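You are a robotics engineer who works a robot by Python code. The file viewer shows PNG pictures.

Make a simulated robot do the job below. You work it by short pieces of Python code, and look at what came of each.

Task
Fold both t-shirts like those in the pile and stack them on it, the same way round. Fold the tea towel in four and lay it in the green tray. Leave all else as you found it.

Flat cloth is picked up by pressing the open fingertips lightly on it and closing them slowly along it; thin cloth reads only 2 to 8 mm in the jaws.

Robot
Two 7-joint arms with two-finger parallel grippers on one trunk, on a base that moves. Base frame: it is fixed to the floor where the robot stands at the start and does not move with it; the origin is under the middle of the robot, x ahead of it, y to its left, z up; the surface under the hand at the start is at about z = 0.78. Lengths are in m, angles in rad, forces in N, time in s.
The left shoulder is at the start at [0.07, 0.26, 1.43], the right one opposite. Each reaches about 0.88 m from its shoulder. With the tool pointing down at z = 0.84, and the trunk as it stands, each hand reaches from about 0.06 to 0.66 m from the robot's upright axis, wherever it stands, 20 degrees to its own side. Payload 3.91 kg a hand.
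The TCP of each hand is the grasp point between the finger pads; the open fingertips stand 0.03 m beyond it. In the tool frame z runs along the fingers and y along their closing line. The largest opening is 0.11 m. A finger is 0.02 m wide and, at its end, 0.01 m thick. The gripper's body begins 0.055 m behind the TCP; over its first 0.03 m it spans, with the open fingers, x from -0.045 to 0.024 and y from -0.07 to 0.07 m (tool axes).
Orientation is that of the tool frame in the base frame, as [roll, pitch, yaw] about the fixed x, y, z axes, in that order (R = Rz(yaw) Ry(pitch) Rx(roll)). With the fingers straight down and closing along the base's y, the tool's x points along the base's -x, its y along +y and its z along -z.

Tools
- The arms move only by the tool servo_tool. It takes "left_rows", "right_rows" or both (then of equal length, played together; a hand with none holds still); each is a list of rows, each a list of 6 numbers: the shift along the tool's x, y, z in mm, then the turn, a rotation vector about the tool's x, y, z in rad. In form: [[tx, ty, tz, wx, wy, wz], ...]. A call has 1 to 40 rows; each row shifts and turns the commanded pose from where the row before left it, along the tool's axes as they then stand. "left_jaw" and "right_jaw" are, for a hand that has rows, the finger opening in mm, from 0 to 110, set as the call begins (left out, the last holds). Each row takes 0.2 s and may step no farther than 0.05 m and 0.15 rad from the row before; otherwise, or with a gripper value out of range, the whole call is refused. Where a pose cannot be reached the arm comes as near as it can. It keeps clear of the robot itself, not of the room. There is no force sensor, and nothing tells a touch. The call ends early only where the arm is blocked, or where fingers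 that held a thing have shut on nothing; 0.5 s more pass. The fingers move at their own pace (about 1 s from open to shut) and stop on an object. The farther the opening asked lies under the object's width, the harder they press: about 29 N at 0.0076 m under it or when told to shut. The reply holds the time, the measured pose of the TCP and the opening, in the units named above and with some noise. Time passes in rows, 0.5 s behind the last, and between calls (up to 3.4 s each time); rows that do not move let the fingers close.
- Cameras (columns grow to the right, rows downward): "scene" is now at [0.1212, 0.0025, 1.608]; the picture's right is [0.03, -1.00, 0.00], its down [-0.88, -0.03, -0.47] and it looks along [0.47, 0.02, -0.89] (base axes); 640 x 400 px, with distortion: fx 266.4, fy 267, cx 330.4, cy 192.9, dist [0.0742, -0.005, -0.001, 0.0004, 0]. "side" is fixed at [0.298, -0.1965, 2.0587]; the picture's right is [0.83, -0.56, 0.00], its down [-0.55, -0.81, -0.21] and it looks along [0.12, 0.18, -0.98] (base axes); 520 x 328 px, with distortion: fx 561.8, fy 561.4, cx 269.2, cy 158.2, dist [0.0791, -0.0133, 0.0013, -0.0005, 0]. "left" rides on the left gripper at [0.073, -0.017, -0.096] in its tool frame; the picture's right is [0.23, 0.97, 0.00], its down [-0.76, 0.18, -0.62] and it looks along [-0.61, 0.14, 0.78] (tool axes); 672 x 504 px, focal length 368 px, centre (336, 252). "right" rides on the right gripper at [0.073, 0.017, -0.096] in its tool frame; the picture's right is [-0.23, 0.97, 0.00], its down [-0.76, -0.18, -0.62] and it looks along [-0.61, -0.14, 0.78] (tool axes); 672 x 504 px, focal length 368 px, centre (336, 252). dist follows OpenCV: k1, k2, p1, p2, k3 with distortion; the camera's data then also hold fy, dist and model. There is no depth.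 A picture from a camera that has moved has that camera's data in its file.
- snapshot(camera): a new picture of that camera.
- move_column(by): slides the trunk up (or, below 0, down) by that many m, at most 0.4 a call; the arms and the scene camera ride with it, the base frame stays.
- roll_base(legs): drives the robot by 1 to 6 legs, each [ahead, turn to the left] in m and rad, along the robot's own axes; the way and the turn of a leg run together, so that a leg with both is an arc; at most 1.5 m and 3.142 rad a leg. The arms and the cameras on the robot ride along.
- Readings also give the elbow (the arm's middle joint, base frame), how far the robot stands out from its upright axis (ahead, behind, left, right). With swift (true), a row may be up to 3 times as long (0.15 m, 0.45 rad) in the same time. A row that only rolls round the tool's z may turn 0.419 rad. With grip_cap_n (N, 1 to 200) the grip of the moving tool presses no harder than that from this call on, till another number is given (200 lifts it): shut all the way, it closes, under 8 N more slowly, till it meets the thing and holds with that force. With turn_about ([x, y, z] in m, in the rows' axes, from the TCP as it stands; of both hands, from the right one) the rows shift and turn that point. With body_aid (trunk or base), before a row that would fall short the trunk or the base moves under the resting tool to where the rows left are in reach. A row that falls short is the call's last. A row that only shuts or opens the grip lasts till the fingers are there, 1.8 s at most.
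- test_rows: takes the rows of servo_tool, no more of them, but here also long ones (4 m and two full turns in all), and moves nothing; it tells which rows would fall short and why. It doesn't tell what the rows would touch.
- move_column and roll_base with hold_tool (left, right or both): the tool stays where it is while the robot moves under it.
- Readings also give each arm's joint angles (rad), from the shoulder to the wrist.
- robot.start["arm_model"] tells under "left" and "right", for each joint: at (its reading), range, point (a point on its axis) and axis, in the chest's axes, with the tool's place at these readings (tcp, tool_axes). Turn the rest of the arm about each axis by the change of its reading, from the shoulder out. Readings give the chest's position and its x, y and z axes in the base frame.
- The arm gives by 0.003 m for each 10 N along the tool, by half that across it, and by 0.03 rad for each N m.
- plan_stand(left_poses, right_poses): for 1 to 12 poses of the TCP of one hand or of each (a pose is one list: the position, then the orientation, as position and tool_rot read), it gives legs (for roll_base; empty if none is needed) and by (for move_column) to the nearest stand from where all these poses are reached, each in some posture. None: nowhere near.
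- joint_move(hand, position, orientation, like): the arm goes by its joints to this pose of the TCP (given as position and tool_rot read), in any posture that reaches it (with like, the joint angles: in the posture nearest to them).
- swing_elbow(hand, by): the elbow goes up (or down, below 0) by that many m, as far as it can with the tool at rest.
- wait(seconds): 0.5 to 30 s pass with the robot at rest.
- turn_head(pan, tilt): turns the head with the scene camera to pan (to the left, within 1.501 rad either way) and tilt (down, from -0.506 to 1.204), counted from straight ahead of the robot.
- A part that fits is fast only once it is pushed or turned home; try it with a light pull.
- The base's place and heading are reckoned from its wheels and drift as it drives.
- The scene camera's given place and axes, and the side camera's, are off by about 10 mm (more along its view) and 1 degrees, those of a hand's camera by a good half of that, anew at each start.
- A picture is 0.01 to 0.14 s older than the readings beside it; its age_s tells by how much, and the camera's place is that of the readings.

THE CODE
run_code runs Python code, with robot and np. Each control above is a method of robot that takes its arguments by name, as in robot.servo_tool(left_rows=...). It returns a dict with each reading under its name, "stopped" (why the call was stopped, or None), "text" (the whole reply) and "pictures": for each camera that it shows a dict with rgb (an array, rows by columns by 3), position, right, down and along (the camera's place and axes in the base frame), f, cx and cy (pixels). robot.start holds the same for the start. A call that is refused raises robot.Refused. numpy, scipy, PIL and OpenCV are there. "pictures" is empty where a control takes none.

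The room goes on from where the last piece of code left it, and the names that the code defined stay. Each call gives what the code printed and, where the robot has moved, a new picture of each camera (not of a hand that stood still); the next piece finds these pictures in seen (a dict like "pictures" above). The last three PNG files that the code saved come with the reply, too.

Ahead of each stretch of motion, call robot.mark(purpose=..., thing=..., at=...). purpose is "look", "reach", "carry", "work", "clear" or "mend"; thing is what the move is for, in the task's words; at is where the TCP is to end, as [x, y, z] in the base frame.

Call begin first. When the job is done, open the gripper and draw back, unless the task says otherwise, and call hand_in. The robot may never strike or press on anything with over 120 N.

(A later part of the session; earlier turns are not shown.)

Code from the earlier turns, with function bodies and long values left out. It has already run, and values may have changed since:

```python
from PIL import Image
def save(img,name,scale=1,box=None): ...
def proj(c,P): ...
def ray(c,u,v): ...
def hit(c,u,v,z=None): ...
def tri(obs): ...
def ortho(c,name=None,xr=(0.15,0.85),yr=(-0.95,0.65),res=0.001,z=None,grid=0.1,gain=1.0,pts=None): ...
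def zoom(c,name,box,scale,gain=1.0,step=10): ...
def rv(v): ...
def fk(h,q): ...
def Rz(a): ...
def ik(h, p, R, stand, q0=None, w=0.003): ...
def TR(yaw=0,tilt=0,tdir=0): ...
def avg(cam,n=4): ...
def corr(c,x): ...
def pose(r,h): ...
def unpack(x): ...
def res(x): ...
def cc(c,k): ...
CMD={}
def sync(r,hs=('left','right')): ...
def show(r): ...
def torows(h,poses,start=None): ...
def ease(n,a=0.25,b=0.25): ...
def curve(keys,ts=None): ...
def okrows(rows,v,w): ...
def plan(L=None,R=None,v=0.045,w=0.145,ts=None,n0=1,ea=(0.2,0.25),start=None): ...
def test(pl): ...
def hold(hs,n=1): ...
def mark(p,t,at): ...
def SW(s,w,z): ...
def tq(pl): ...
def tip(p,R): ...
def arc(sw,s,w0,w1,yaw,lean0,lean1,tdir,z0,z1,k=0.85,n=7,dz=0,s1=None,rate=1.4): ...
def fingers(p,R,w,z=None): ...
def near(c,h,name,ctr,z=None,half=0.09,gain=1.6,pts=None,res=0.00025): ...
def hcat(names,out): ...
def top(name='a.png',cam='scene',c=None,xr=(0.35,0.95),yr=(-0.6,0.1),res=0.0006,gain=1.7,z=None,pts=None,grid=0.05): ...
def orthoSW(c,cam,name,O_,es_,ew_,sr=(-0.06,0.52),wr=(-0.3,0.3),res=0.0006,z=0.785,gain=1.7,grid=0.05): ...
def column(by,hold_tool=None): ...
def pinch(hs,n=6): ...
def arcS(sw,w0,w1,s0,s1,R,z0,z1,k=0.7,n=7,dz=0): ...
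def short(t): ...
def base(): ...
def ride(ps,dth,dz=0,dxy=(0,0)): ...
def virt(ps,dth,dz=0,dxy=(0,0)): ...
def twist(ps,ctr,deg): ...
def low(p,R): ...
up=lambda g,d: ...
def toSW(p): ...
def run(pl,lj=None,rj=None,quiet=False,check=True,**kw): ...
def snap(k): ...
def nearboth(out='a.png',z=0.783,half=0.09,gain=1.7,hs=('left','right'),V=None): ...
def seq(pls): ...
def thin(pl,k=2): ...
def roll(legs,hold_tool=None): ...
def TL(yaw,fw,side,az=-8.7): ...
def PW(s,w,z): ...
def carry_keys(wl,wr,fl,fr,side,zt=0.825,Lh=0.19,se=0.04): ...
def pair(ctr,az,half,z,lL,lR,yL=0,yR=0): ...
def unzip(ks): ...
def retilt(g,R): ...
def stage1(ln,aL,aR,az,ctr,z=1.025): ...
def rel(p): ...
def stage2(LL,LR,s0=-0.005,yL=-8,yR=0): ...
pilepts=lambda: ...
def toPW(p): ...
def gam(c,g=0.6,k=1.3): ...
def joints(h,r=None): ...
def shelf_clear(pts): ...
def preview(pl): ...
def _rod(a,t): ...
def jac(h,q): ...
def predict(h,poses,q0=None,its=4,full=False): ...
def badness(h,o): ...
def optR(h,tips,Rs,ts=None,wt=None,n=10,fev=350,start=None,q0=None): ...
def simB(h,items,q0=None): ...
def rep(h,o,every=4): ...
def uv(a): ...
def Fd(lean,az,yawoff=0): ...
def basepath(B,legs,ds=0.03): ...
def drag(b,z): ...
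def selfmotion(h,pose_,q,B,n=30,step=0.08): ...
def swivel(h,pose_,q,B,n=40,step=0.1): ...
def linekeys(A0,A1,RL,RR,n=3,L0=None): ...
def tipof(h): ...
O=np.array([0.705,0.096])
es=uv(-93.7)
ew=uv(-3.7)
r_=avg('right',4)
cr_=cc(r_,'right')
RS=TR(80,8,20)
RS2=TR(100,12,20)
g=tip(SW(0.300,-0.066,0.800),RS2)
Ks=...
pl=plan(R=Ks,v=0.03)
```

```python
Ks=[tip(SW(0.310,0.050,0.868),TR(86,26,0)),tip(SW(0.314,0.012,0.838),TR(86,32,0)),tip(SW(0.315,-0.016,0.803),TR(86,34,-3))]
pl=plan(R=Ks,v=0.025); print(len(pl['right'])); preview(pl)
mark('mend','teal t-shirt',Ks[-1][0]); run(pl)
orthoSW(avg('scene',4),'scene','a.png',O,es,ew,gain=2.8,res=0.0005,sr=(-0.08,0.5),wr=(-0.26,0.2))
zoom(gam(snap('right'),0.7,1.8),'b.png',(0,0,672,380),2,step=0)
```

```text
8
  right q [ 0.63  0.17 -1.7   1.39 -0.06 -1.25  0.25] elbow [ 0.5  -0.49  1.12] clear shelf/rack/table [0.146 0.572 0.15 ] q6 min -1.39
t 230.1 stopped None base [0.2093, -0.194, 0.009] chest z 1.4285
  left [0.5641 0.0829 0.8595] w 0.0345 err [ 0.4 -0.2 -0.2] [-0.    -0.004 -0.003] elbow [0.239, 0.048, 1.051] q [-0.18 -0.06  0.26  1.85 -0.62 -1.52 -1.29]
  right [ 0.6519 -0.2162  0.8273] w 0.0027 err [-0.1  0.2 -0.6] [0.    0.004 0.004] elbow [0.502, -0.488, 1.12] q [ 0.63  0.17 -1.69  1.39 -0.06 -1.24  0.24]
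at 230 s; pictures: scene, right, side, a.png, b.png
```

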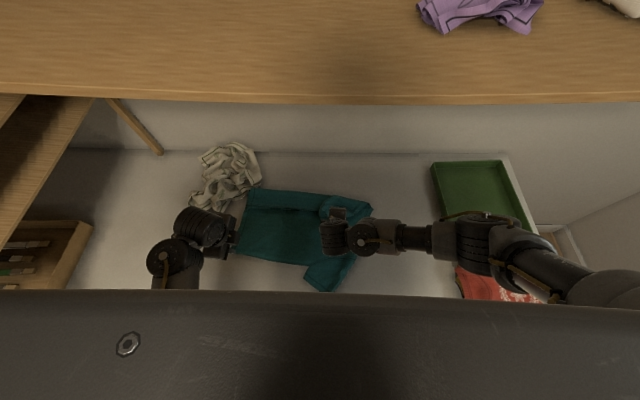

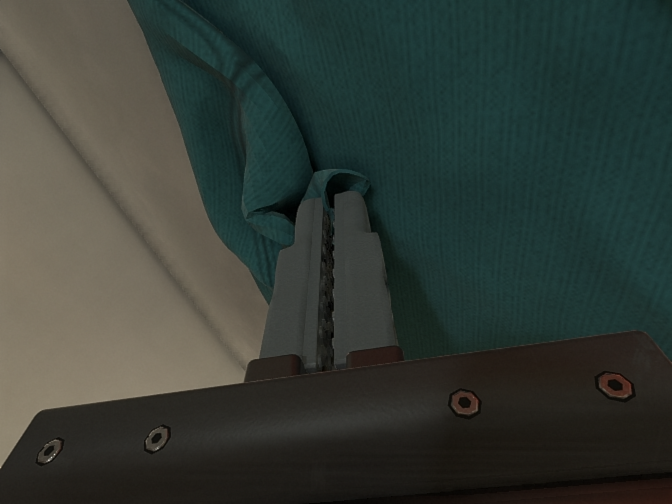

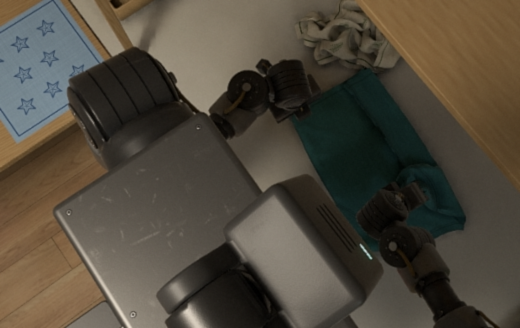

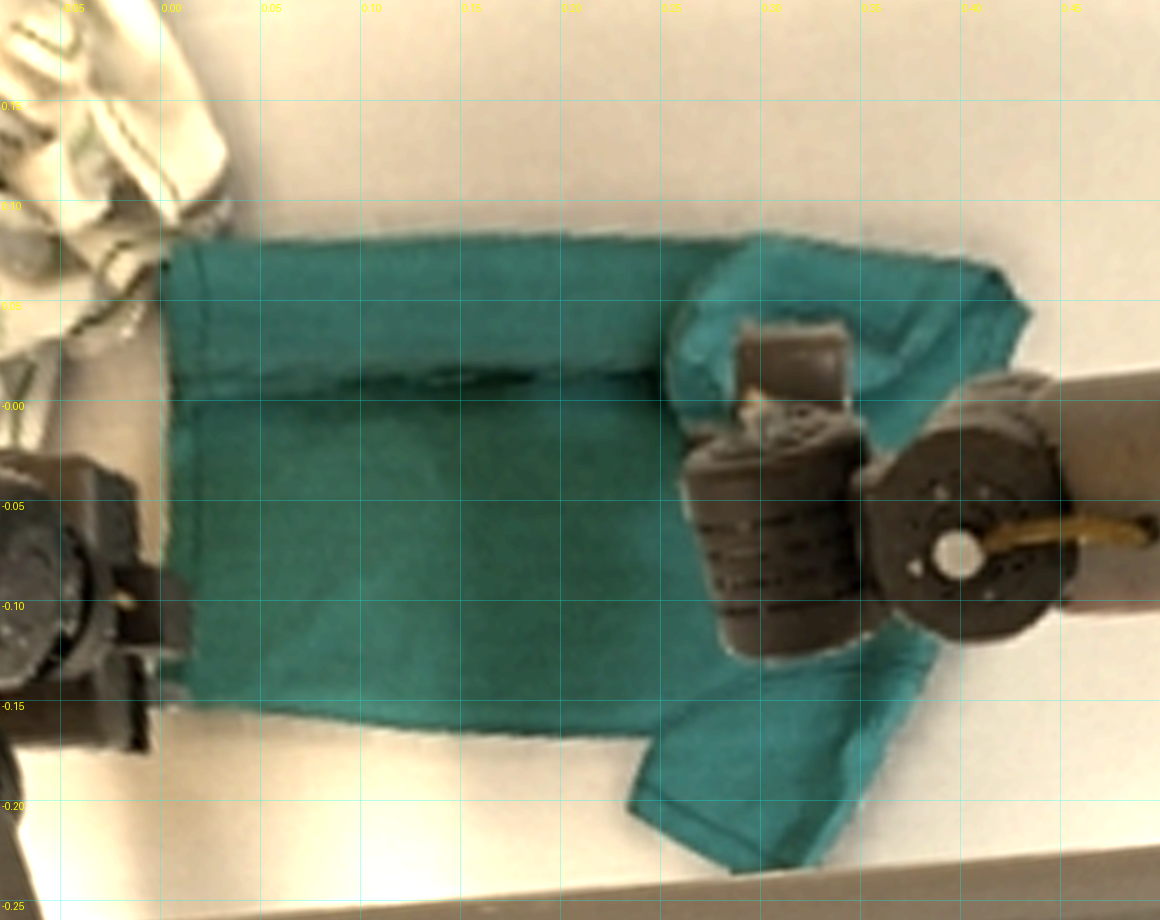

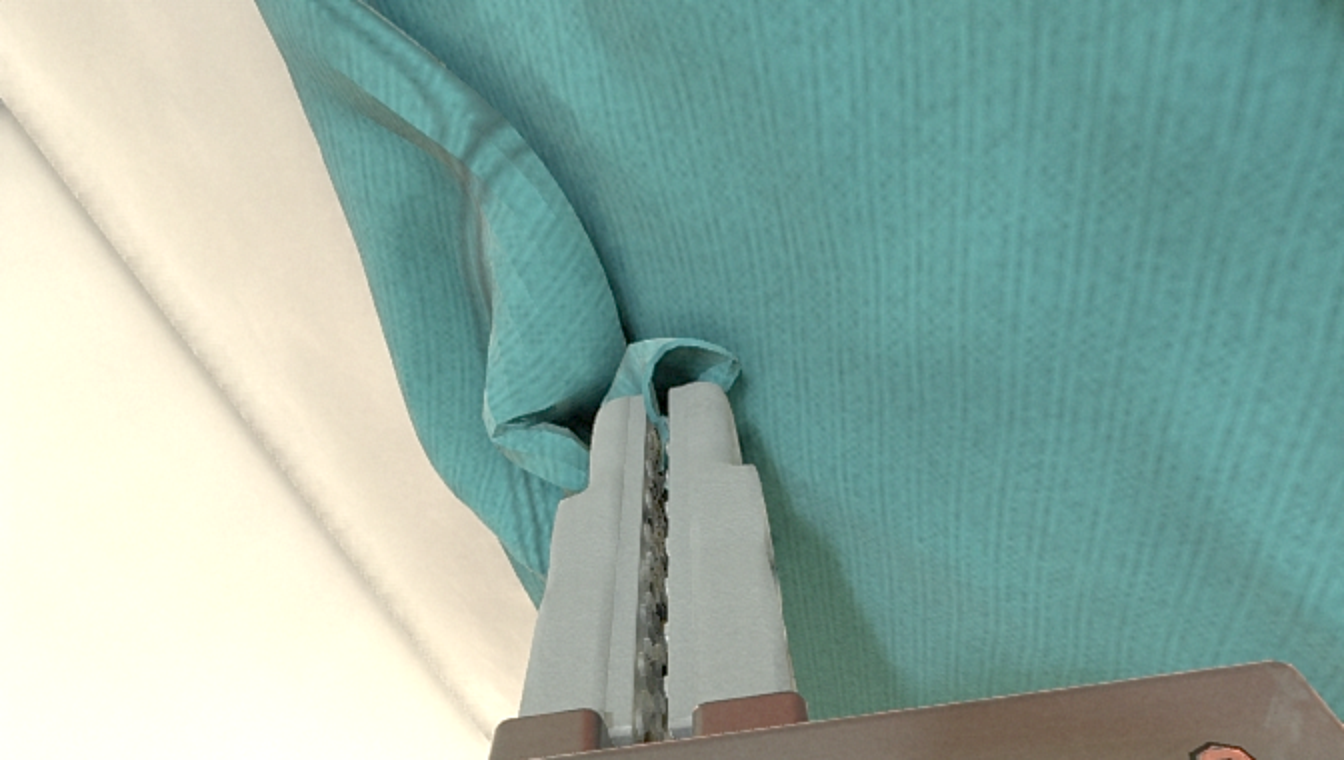

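```python
RLn=TR(-93.7,4,-3.7); RRn=TR(86.3,5,60)
gL=tip([0.564,0.084,0.781],RLn); gR=tip([0.4515,-0.1885,0.781],RRn)
Rk=[tip(SW(0.315,-0.024,0.805),TR(86.3,26,-3)),tip(SW(0.312,-0.07,0.808),TR(86.3,20,0)),tip(SW(0.305,-0.14,0.835),TR(86.3,12,20)),up(gR,0.03),gR]
pr=plan(R=Rk,v=0.04,ts=[0,0.2,0.4,0.58,0.8,1],n0=17)['right']
plL=plan(L=[gL],v=0.02)['left']; pl={'left':[CMD['left']]*(len(pr)-len(plL))+plL,'right':pr}
print(len(pr)); preview(pl)
mark('reach','teal t-shirt',gR[0]); run(pl,rj=34,grip_cap_n=200)
nearboth('b.png',gain=2.8,half=0.06)
orthoSW(avg('scene',4),'scene','a.png',O,es,ew,gain=2.8,res=0.0005,sr=(-0.08,0.5),wr=(-0.26,0.2))
```

```text
18
  left q [-0.15  0.05  0.12  1.66 -0.55 -1.43 -1.21] elbow [0.25 0.09 1.05] clear shelf/rack/table [0.215 0.236 0.165] q6 min -1.52
  right q [ 0.04  0.11 -0.97  1.6  -0.64 -1.4   0.12] elbow [ 0.32 -0.47  1.05] clear shelf/rack/table [0.152 0.561 0.151] q6 min -1.52
t 234.7 stopped None base [0.2093, -0.194, 0.009] chest z 1.4285
  left [0.5618 0.084  0.8116] w 0.0337 err [-0.1 -0.1  0.7] [-0.002  0.    -0.001] elbow [0.25, 0.084, 1.05] q [-0.15  0.04  0.13  1.66 -0.56 -1.43 -1.21]
  right [ 0.4505 -0.1902  0.812 ] w 0.0337 err [0.3 0.6 1.1] [-0.003 -0.002 -0.001] elbow [0.313, -0.472, 1.05] q [ 0.03  0.11 -0.98  1.6  -0.6  -1.41  0.08]
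at 235 s; pictures: scene, right, left, side, b.png, a.png
```

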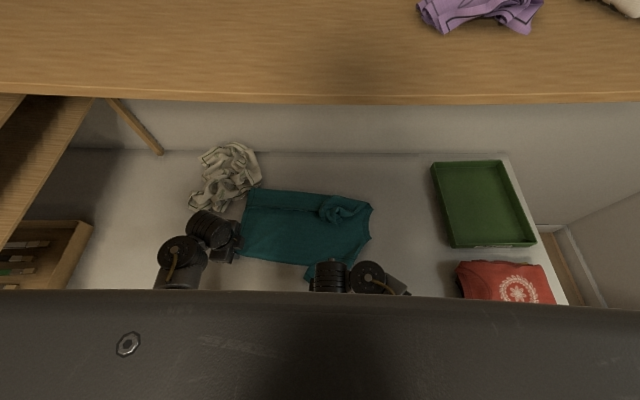

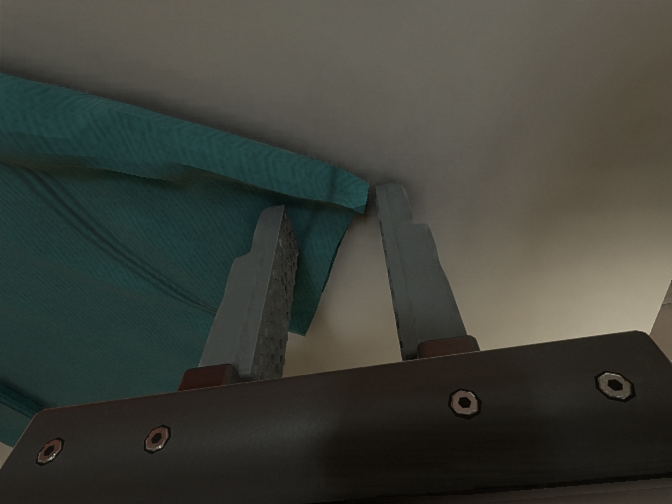

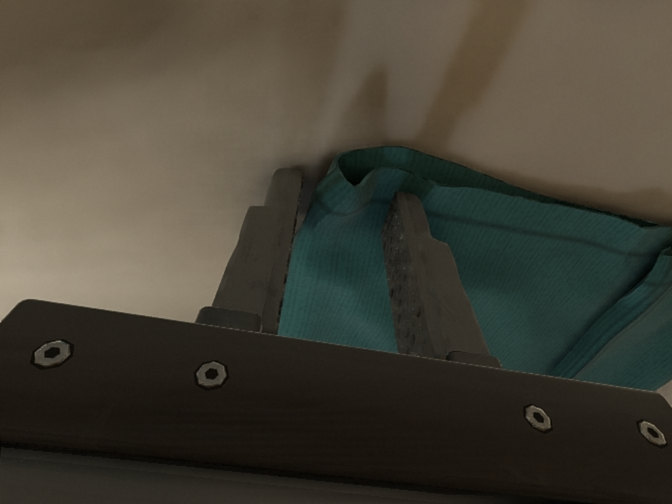

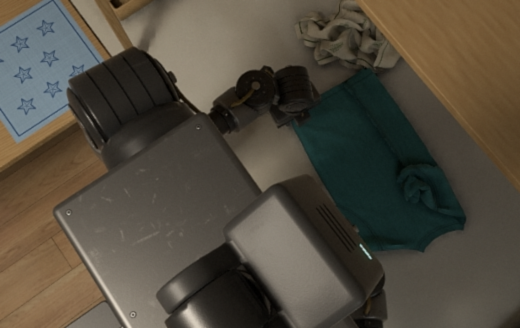

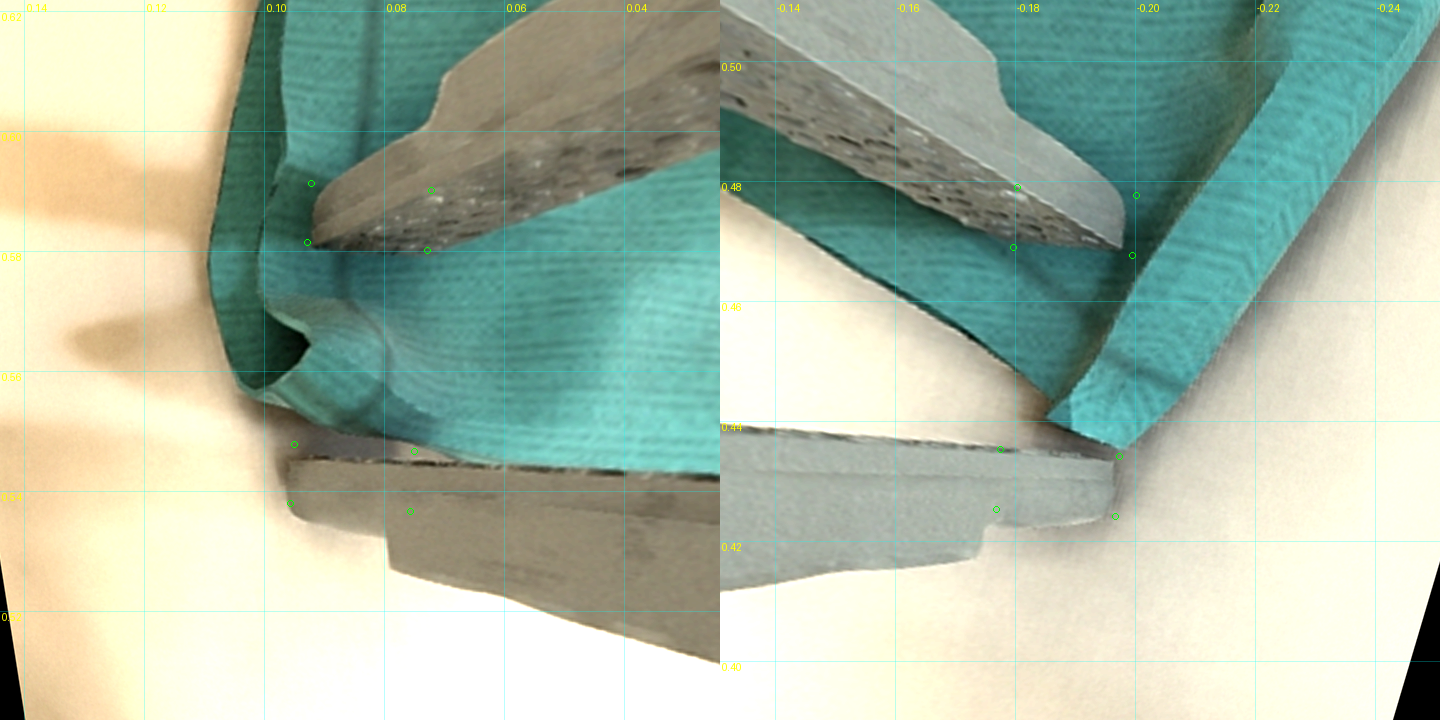

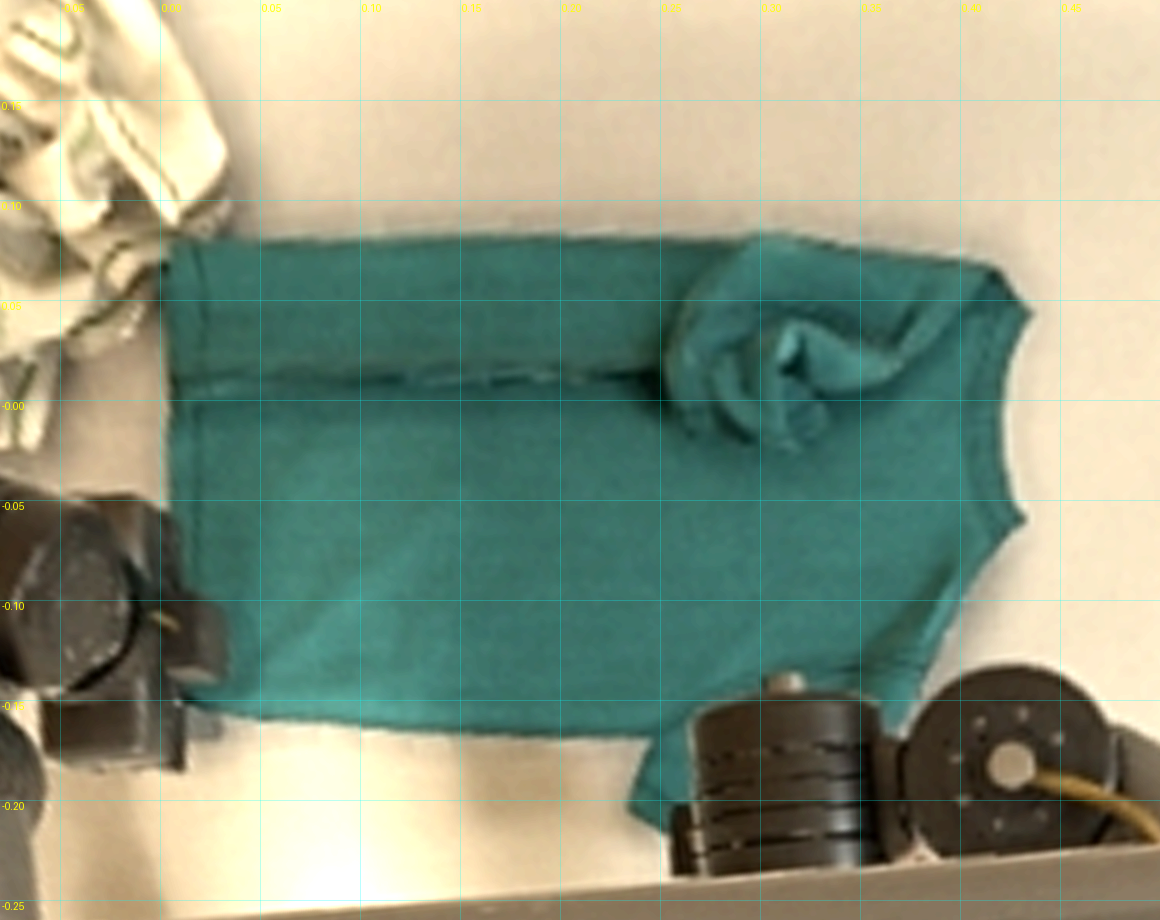

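```python
c0=cc(snap('right'),'right'); p_,R_=CMD['right']; pO,RO=tip(SW(0.315,-0.016,0.803),TR(86,34,-3)); A=RO@R_.T
c1=dict(c0); c1['position']=pO+A@(c0['position']-p_)
for k in('right','down','along'): c1[k]=A@c0[k]
for z in(0.79,0.80,0.81,0.82,0.83): print(z,toSW(hit(c1,245,213,z)),toSW(hit(c1,243,140,z)))
orthoSW(avg('side',8),'side','t1.png',O,es,ew,gain=3.2,res=0.0003,sr=(0.22,0.45),wr=(-0.1,0.12),z=0.80,grid=0.02)
orthoSW(avg('scene',8),'scene','t2.png',O,es,ew,gain=3.2,res=0.0003,sr=(0.22,0.45),wr=(-0.1,0.12),z=0.80,grid=0.02)
hcat(['t1.png','t2.png'],'b.png')
```

```text
0.79 [0.2909 0.0638] [0.3362 0.0392]
0.8 [0.3004 0.048 ] [0.3413 0.0258]
0.81 [0.3099 0.0323] [0.3465 0.0124]
0.82 [0.3194 0.0165] [ 0.3517 -0.001 ]
0.83 [0.3289 0.0008] [ 0.3569 -0.0144]
at 235 s; pictures: b.png
```

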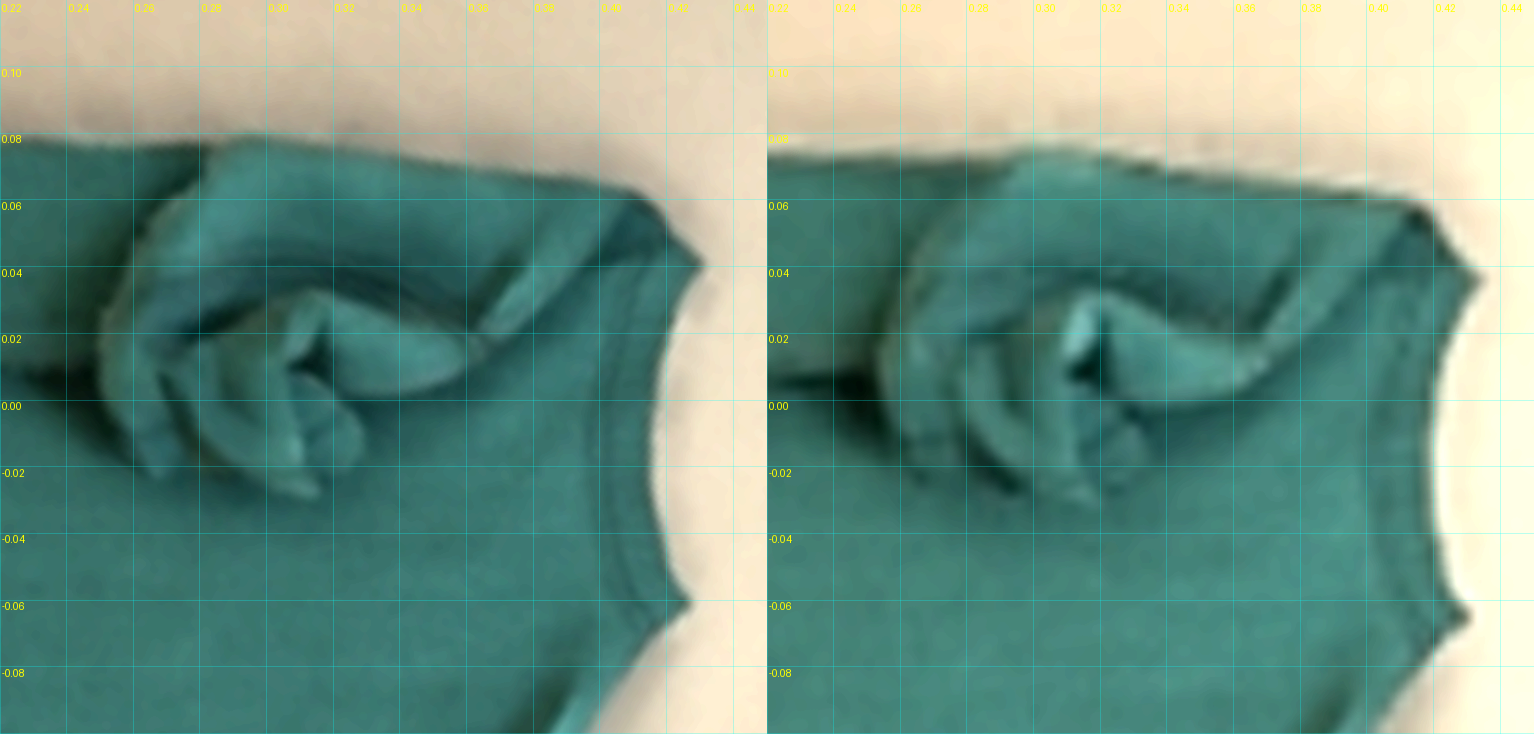

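```python
RP=TL(86.3,14,28,-3.7); RC=TL(-93.7,8,-22,-3.7)
print(RP[:,2],RC[:,2])
gP=low(SW(0.388,0.042,0.7835),RP); gC=low(SW(0.308,-0.017,0.7868),RC)
def boxpts(g,w=0.11):
    P=[np.array([x,y,z]) for x in(-0.045,0.024) for y in np.linspace(-0.07,0.07,5) for z in(-0.055,-0.085,-0.12,-0.16)]
    return g[0]+np.array(P)@g[1].T
A_,B_=boxpts(gP),boxpts(gC); print('gap',np.min(np.linalg.norm(A_[:,None]-B_[None],axis=2)))
Lk=[up(CMD['left'],0.035),low(SW(0.17,-0.08,0.85),TL(-93.7,8,-12,-3.7)),up(gC,0.04),gC]
Rk=[up(CMD['right'],0.035),low(SW(0.37,-0.09,0.85),TL(86.3,10,18,-3.7)),up(gP,0.04),gP]
pl=plan(L=Lk,R=Rk,v=0.045,ts=[0,0.17,0.48,0.78,1]); print(len(pl['left'])); preview(pl); print(short(tq(pl)))
```

```text
[ 0.2708  0.439  -0.8567] [ 0.1149 -0.3792 -0.9182]
gap 0.046393522780941034
21
  left q [ 0.16 -0.24 -0.18  1.19 -0.41 -1.16 -1.03] elbow [ 0.37 -0.03  1.07] clear shelf/rack/table [0.191 0.236 0.159] q6 min -1.61
  right q [ 0.21  0.01 -0.07  1.17 -0.76 -0.89 -0.65] elbow [ 0.39 -0.45  1.06] clear shelf/rack/table [0.204 0.561 0.143] q6 min -1.53
every row is in reach
at 235 s; pictures: scene, side
```

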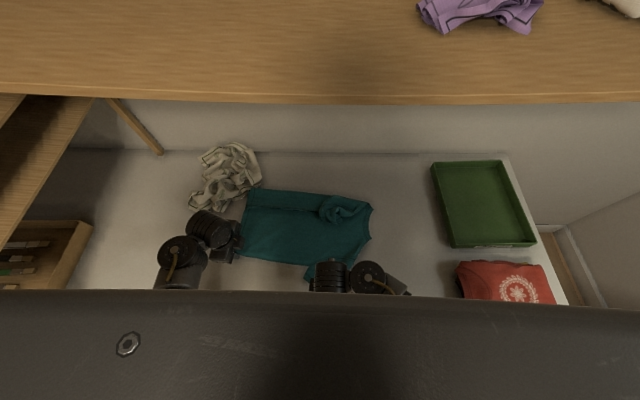

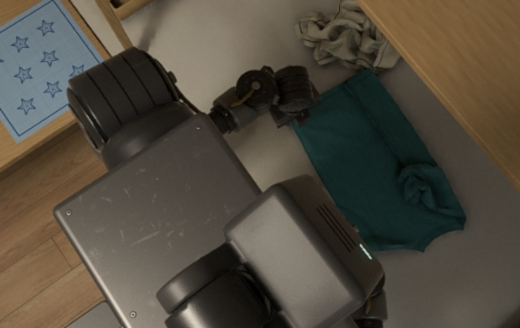

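```python
RP=TL(86.3,3,28,-3.7)
gP=low(SW(0.372,0.040,0.7835),RP)
A_,B_=boxpts(gP),boxpts(gC); print('gap',np.min(np.linalg.norm(A_[:,None]-B_[None],axis=2)))
Rk=[up(CMD['right'],0.035),low(SW(0.37,-0.09,0.85),TL(86.3,8,18,-3.7)),up(gP,0.04),gP]
pl=plan(L=Lk,R=Rk,v=0.048,ts=[0,0.15,0.47,0.78,1]); print(len(pl['left'])); preview(pl)
mark('mend','teal t-shirt',gC[0]); run(pl)
Image.fromarray(np.hstack([gam(snap('left'),0.7,1.8)['rgb'][:360,100:600],gam(snap('right'),0.7,1.8)['rgb'][:360,80:580]])).resize((1600,576),Image.BICUBIC).save('a.png')
```

```text
gap 0.034829928434200554
19
  left q [ 0.16 -0.24 -0.18  1.19 -0.41 -1.16 -1.02] elbow [ 0.37 -0.03  1.07] clear shelf/rack/table [0.191 0.236 0.159] q6 min -1.61
  right q [ 0.33 -0.1   0.14  0.98 -0.85 -1.1  -0.78] elbow [ 0.43 -0.42  1.08] clear shelf/rack/table [0.2   0.561 0.149] q6 min -1.53
t 241.7 stopped None base [0.2093, -0.194, 0.009] chest z 1.4291
  left [ 0.664  -0.2087  0.8179] w 0.0338 err [-0.1 -0.6 -0.2] [-0.002 -0.002 -0.002] elbow [0.493, 0.084, 1.118] q [ 0.57  0.12 -1.13  1.1  -0.77 -0.62  0.21]
  right [ 0.7196 -0.2821  0.8156] w 0.0337 err [0.6 0.8 1. ] [0.001 0.004 0.001] elbow [0.448, -0.444, 1.087] q [ 0.37 -0.02 -0.02  0.93 -0.93 -0.98 -0.59]
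at 242 s; pictures: scene, right, left, side, a.png
```

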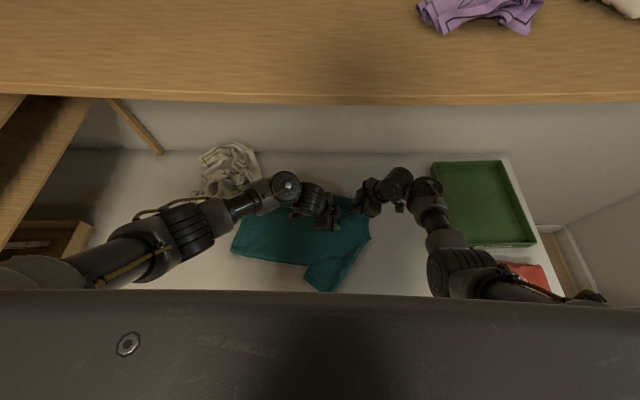

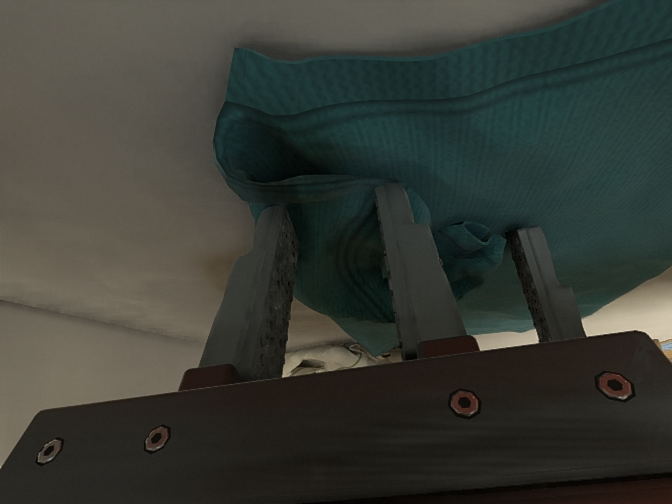

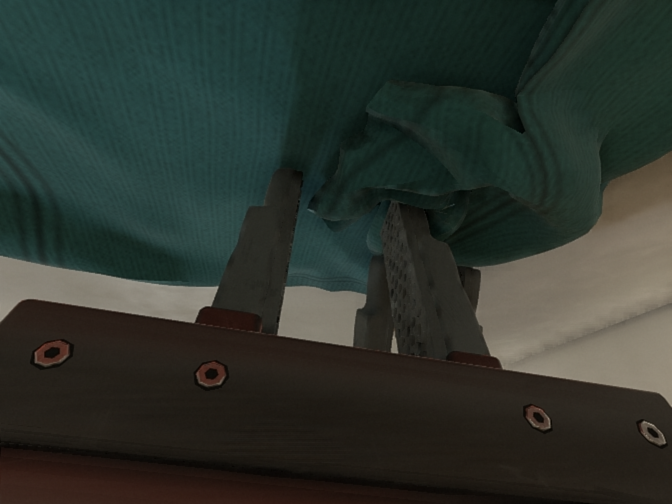

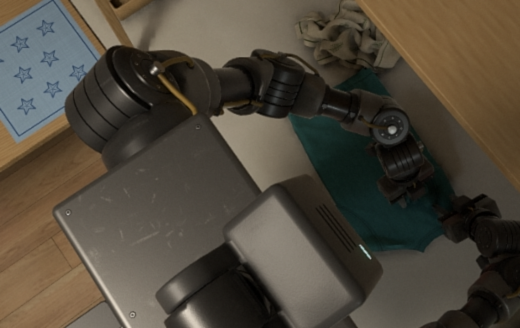

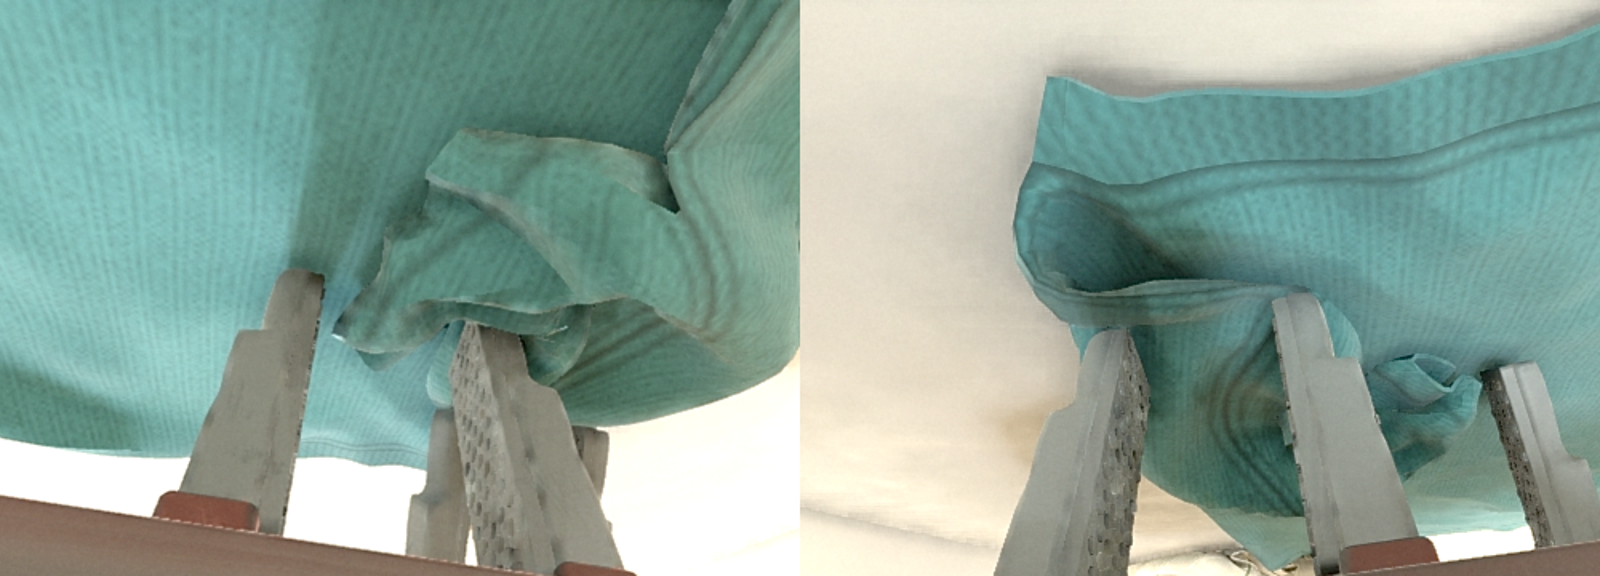

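```python
run(hold(['left'],5),lj=0,grip_cap_n=7.5,quiet=True)
g=low(SW(0.302,-0.069,0.797),RC)
mark('mend','teal t-shirt',g[0]); run(seq([hold(['left'],1),plan(L=[low(SW(0.306,-0.03,0.798),RC),g],v=0.013)]),lj=0,grip_cap_n=18)
Image.fromarray(np.hstack([gam(snap('left'),0.7,1.8)['rgb'][:360,170:670],gam(snap('right'),0.7,1.8)['rgb'][:360,170:670]])).resize((1600,576),Image.BICUBIC).save('a.png')
orthoSW(avg('scene',4),'scene','b.png',O,es,ew,gain=2.8,res=0.0005,sr=(-0.08,0.5),wr=(-0.26,0.2))
```

```text
t 246.8 stopped None base [0.2093, -0.194, 0.009] chest z 1.4291
  left [ 0.6127 -0.1996  0.8285] w 0.0039 err [ 0.1 -0.8  0.2] [-0.007 -0.003 -0.004] elbow [0.462, 0.118, 1.102] q [ 0.48  0.21 -1.13  1.35 -0.79 -0.73  0.29]
  right [ 0.719  -0.2818  0.8154] w 0.0338 err [-0.   1.1  0.8] [ 0.002  0.006 -0.   ] elbow [0.448, -0.444, 1.087] q [ 0.37 -0.02 -0.02  0.93 -0.94 -0.98 -0.59]
at 247 s; pictures: scene, left, side, a.png, b.png
```

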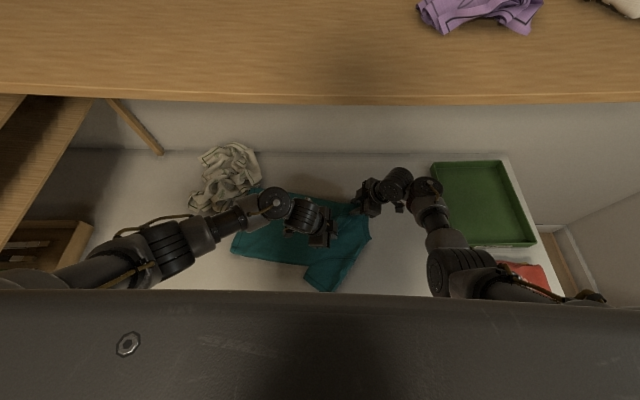

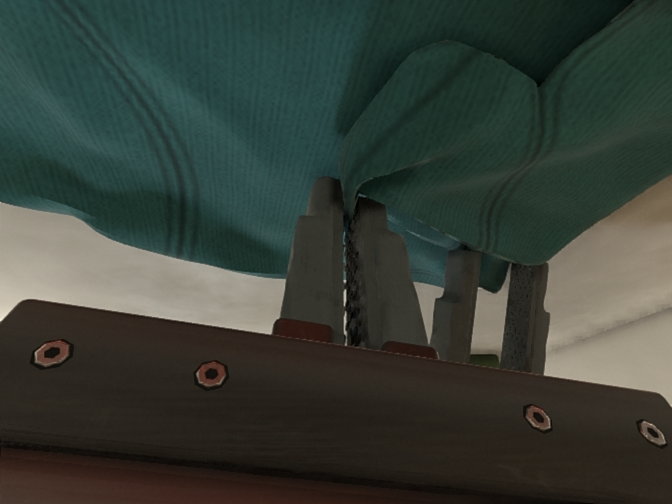

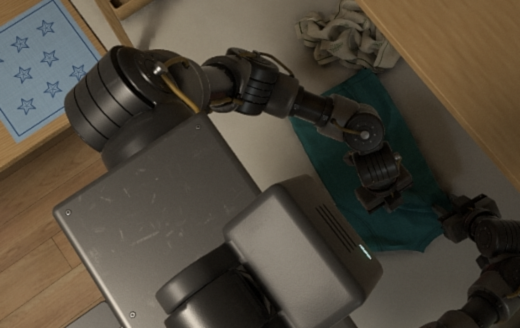

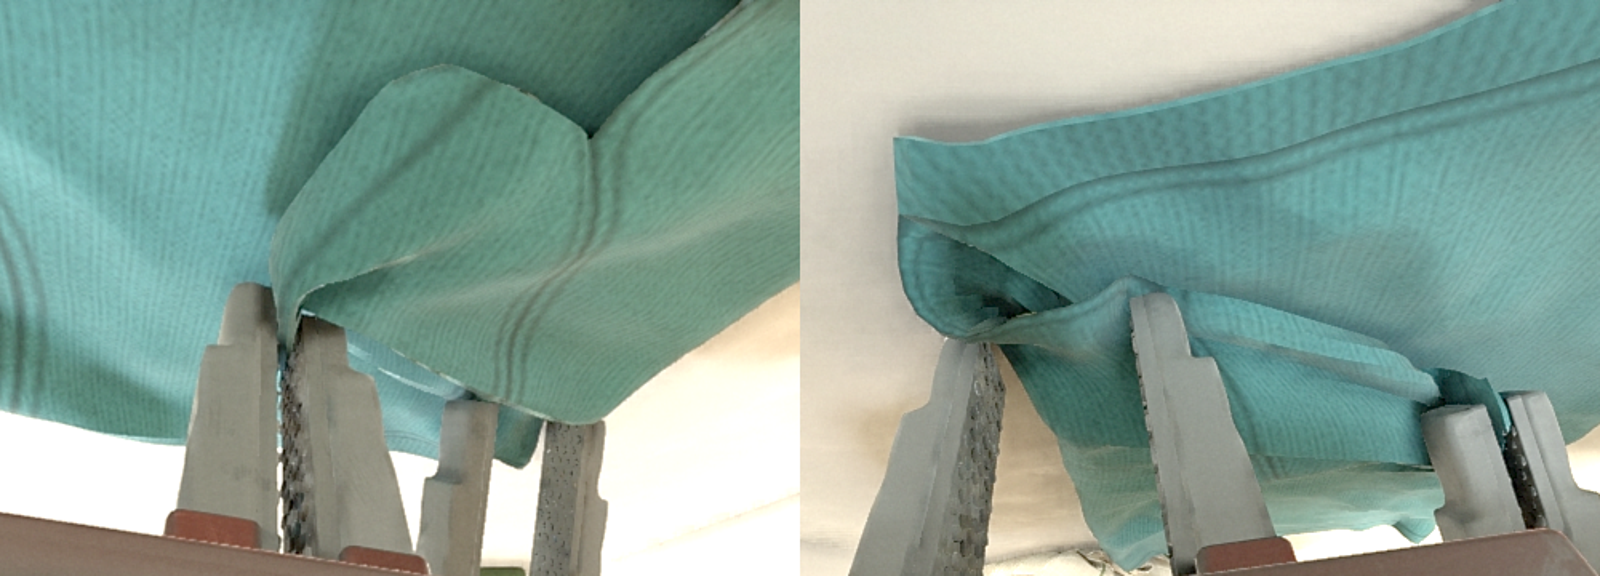

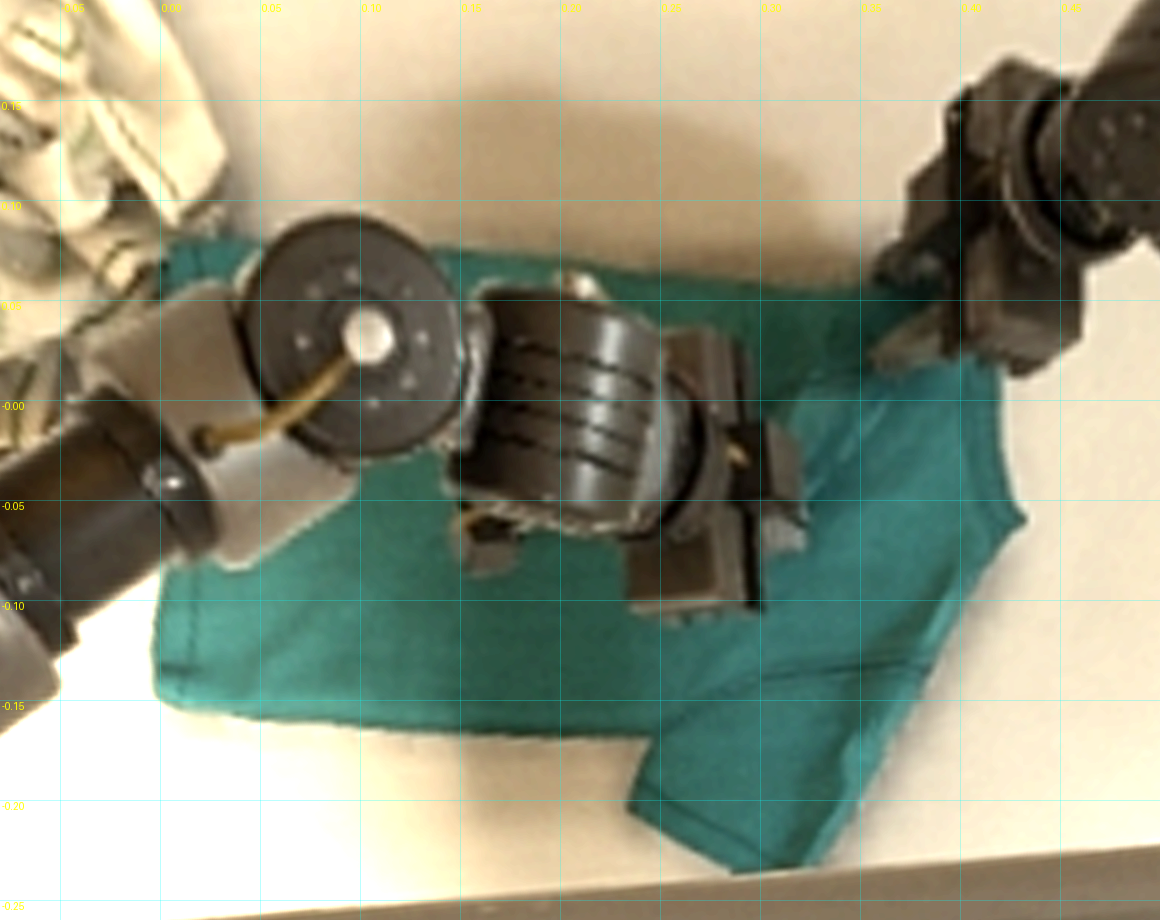

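```python
Rf=lambda fw,sd:TL(-97,fw,sd,-3.7)
Lk=[tip(SW(0.298,-0.058,0.815),Rf(10,-21)),tip(SW(0.288,-0.015,0.868),Rf(16,-17)),tip(SW(0.283,0.045,0.888),Rf(22,-14)),tip(SW(0.282,0.075,0.876),Rf(26,-12)),
    tip(SW(0.281,0.045,0.862),Rf(28,-12)),tip(SW(0.280,0.008,0.838),Rf(30,-12)),tip(SW(0.279,-0.022,0.802),Rf(30,-12))]
Rk=[low(SW(0.385,0.04,0.825),RP),low(SW(0.43,0.0,0.86),TL(86.3,8,24,-3.7)),low(SW(0.44,-0.08,0.86),TL(86.3,8,22,-3.7)),low(SW(0.44,-0.14,0.855),TL(86.3,8,20,-3.7)),
    low(SW(0.435,-0.18,0.85),TL(86.3,8,18,-3.7)),low(SW(0.43,-0.205,0.845),TL(86.3,8,17,-3.7)),low(SW(0.425,-0.215,0.84),TL(86.3,8,16,-3.7))]
pl=plan(L=Lk,R=Rk,v=0.035,ts=np.linspace(0,1,8)); print(len(pl['left'])); preview(pl)
print('gap',np.round([np.min(np.linalg.norm(boxpts(x)[:,None]-boxpts(y)[None],axis=2)) for x,y in zip(pl['left'],pl['right'])],3))
mark('mend','teal t-shirt',Lk[-1][0]); run(pl)
orthoSW(avg('scene',4),'scene','b.png',O,es,ew,gain=2.8,res=0.0005,sr=(-0.08,0.5),wr=(-0.26,0.2))
```

```text
23
  left q [ 0.59  0.27 -1.59  1.44 -0.11 -0.95  0.1 ] elbow [0.48 0.14 1.12] clear shelf/rack/table [0.104 0.213 0.155] q6 min -0.99
  right q [-0.43 -0.05 -0.05  2.02 -0.94 -1.33 -0.52] elbow [ 0.15 -0.44  1.07] clear shelf/rack/table [0.194 0.696 0.149] q6 min -1.53
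gap [0.047 0.048 0.051 0.057 0.067 0.085 0.1   0.103 0.11  0.113 0.116 0.119 0.122 0.121 0.117 0.112 0.108 0.106 0.105 0.106 0.106 0.105 0.105]
t 252.2 stopped None base [0.2093, -0.194, 0.009] chest z 1.4283
  left [ 0.6504 -0.1753  0.8271] w 0.0037 err [-0.  -0.7 -0.3] [0.    0.001 0.   ] elbow [0.486, 0.137, 1.12] q [ 0.6   0.27 -1.6   1.44 -0.11 -0.95  0.11]
  right [ 0.4592 -0.3119  0.8715] w 0.0337 err [0.3 0.6 0.2] [ 0.002 -0.003 -0.   ] elbow [0.276, -0.603, 1.079] q [-0.09  0.45 -0.72  2.02 -0.95 -1.16  0.32]
at 252 s; pictures: scene, right, left, side, b.png
```

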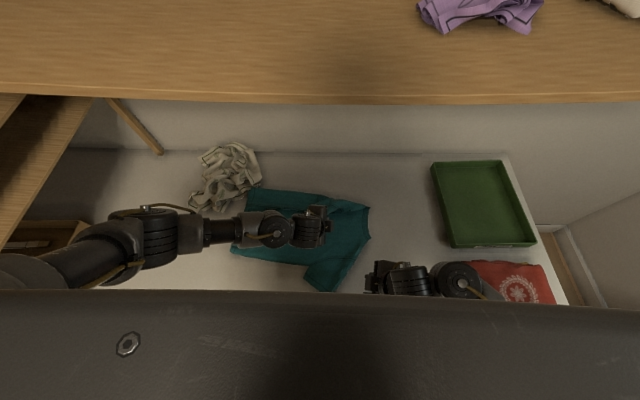

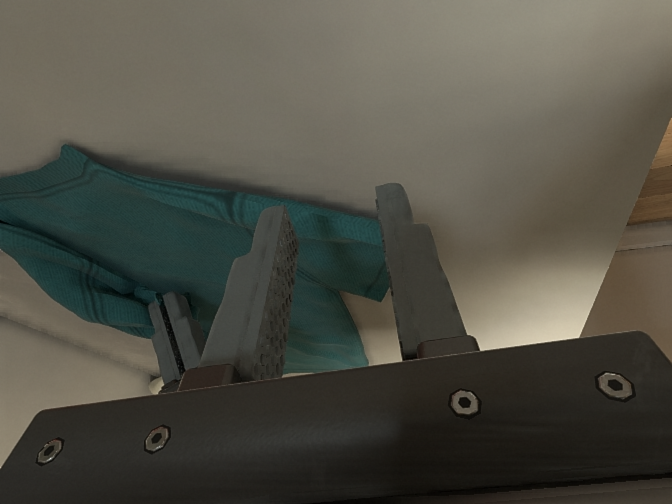

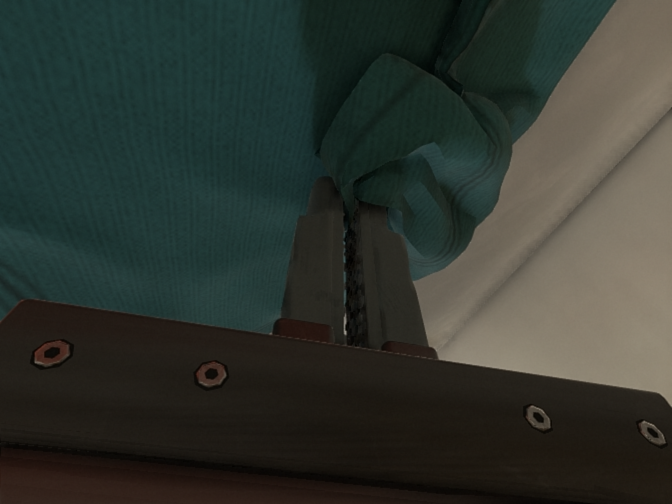

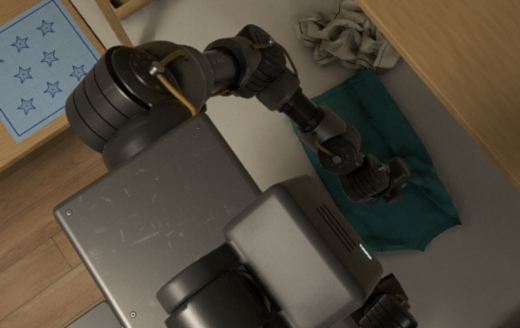

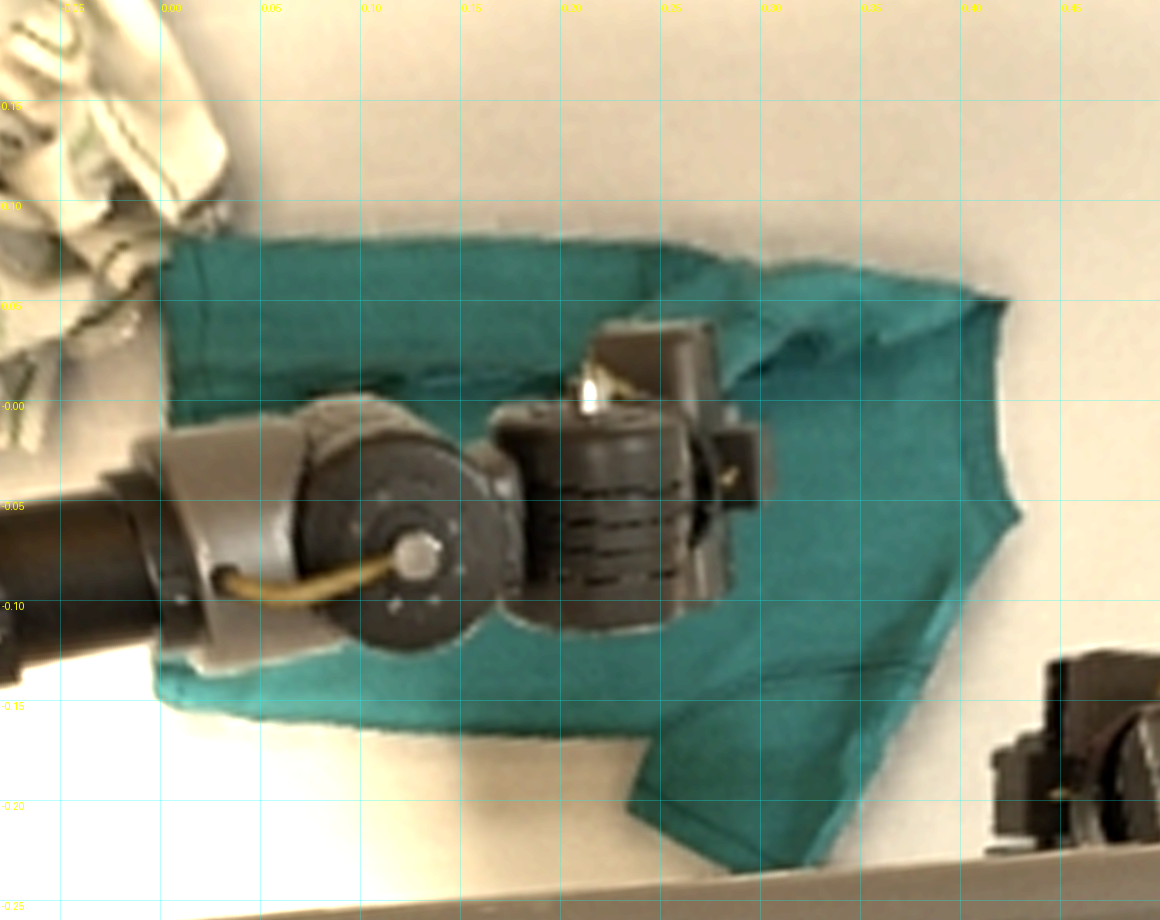

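```python
Lk=[tip(SW(0.30,0.0,0.84),Rf(28,-14)),tip(SW(0.33,0.05,0.872),Rf(26,-16)),tip(SW(0.342,0.085,0.868),Rf(26,-16)),
    tip(SW(0.343,0.05,0.858),Rf(28,-16)),tip(SW(0.342,0.012,0.835),Rf(30,-16)),tip(SW(0.340,-0.014,0.803),Rf(30,-16))]
pl=plan(L=Lk,v=0.032,ts=np.linspace(0,1,7)); print(len(pl['left'])); preview(pl)
print('gap',np.round([np.min(np.linalg.norm(boxpts(x)[:,None]-boxpts(CMD['right'])[None],axis=2)) for x in pl['left']],3))
mark('mend','teal t-shirt',Lk[-1][0]); run(pl)
orthoSW(avg('scene',4),'scene','b.png',O,es,ew,gain=2.8,res=0.0005,sr=(-0.08,0.5),wr=(-0.26,0.2))
Image.fromarray(np.hstack([gam(snap('left'),0.7,1.8)['rgb'][:360,170:670],gam(snap('right'),0.7,1.8)['rgb'][60:420,0:500]])).resize((1600,576),Image.BICUBIC).save('a.png')
```

```text
18
  left q [ 0.59  0.14 -1.58  1.33 -0.1  -0.9   0.12] elbow [0.49 0.09 1.11] clear shelf/rack/table [0.102 0.215 0.151] q6 min -0.98
gap [0.105 0.101 0.093 0.086 0.085 0.096 0.108 0.12  0.122 0.107 0.088 0.071 0.057 0.052 0.053 0.055 0.056 0.056]
t 256.1 stopped None base [0.2093, -0.194, 0.009] chest z 1.4284
  left [ 0.6546 -0.2349  0.8276] w 0.0037 err [ 0.  -0.6 -0.4] [-0.001  0.002 -0.001] elbow [0.487, 0.09, 1.113] q [ 0.59  0.14 -1.57  1.32 -0.1  -0.9   0.12]
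  right [ 0.4593 -0.312   0.8715] w 0.0337 err [0.4 0.5 0.2] [ 0.002 -0.003 -0.   ] elbow [0.276, -0.603, 1.079] q [-0.09  0.45 -0.72  2.02 -0.94 -1.16  0.32]
at 256 s; pictures: scene, left, side, b.png, a.png
```

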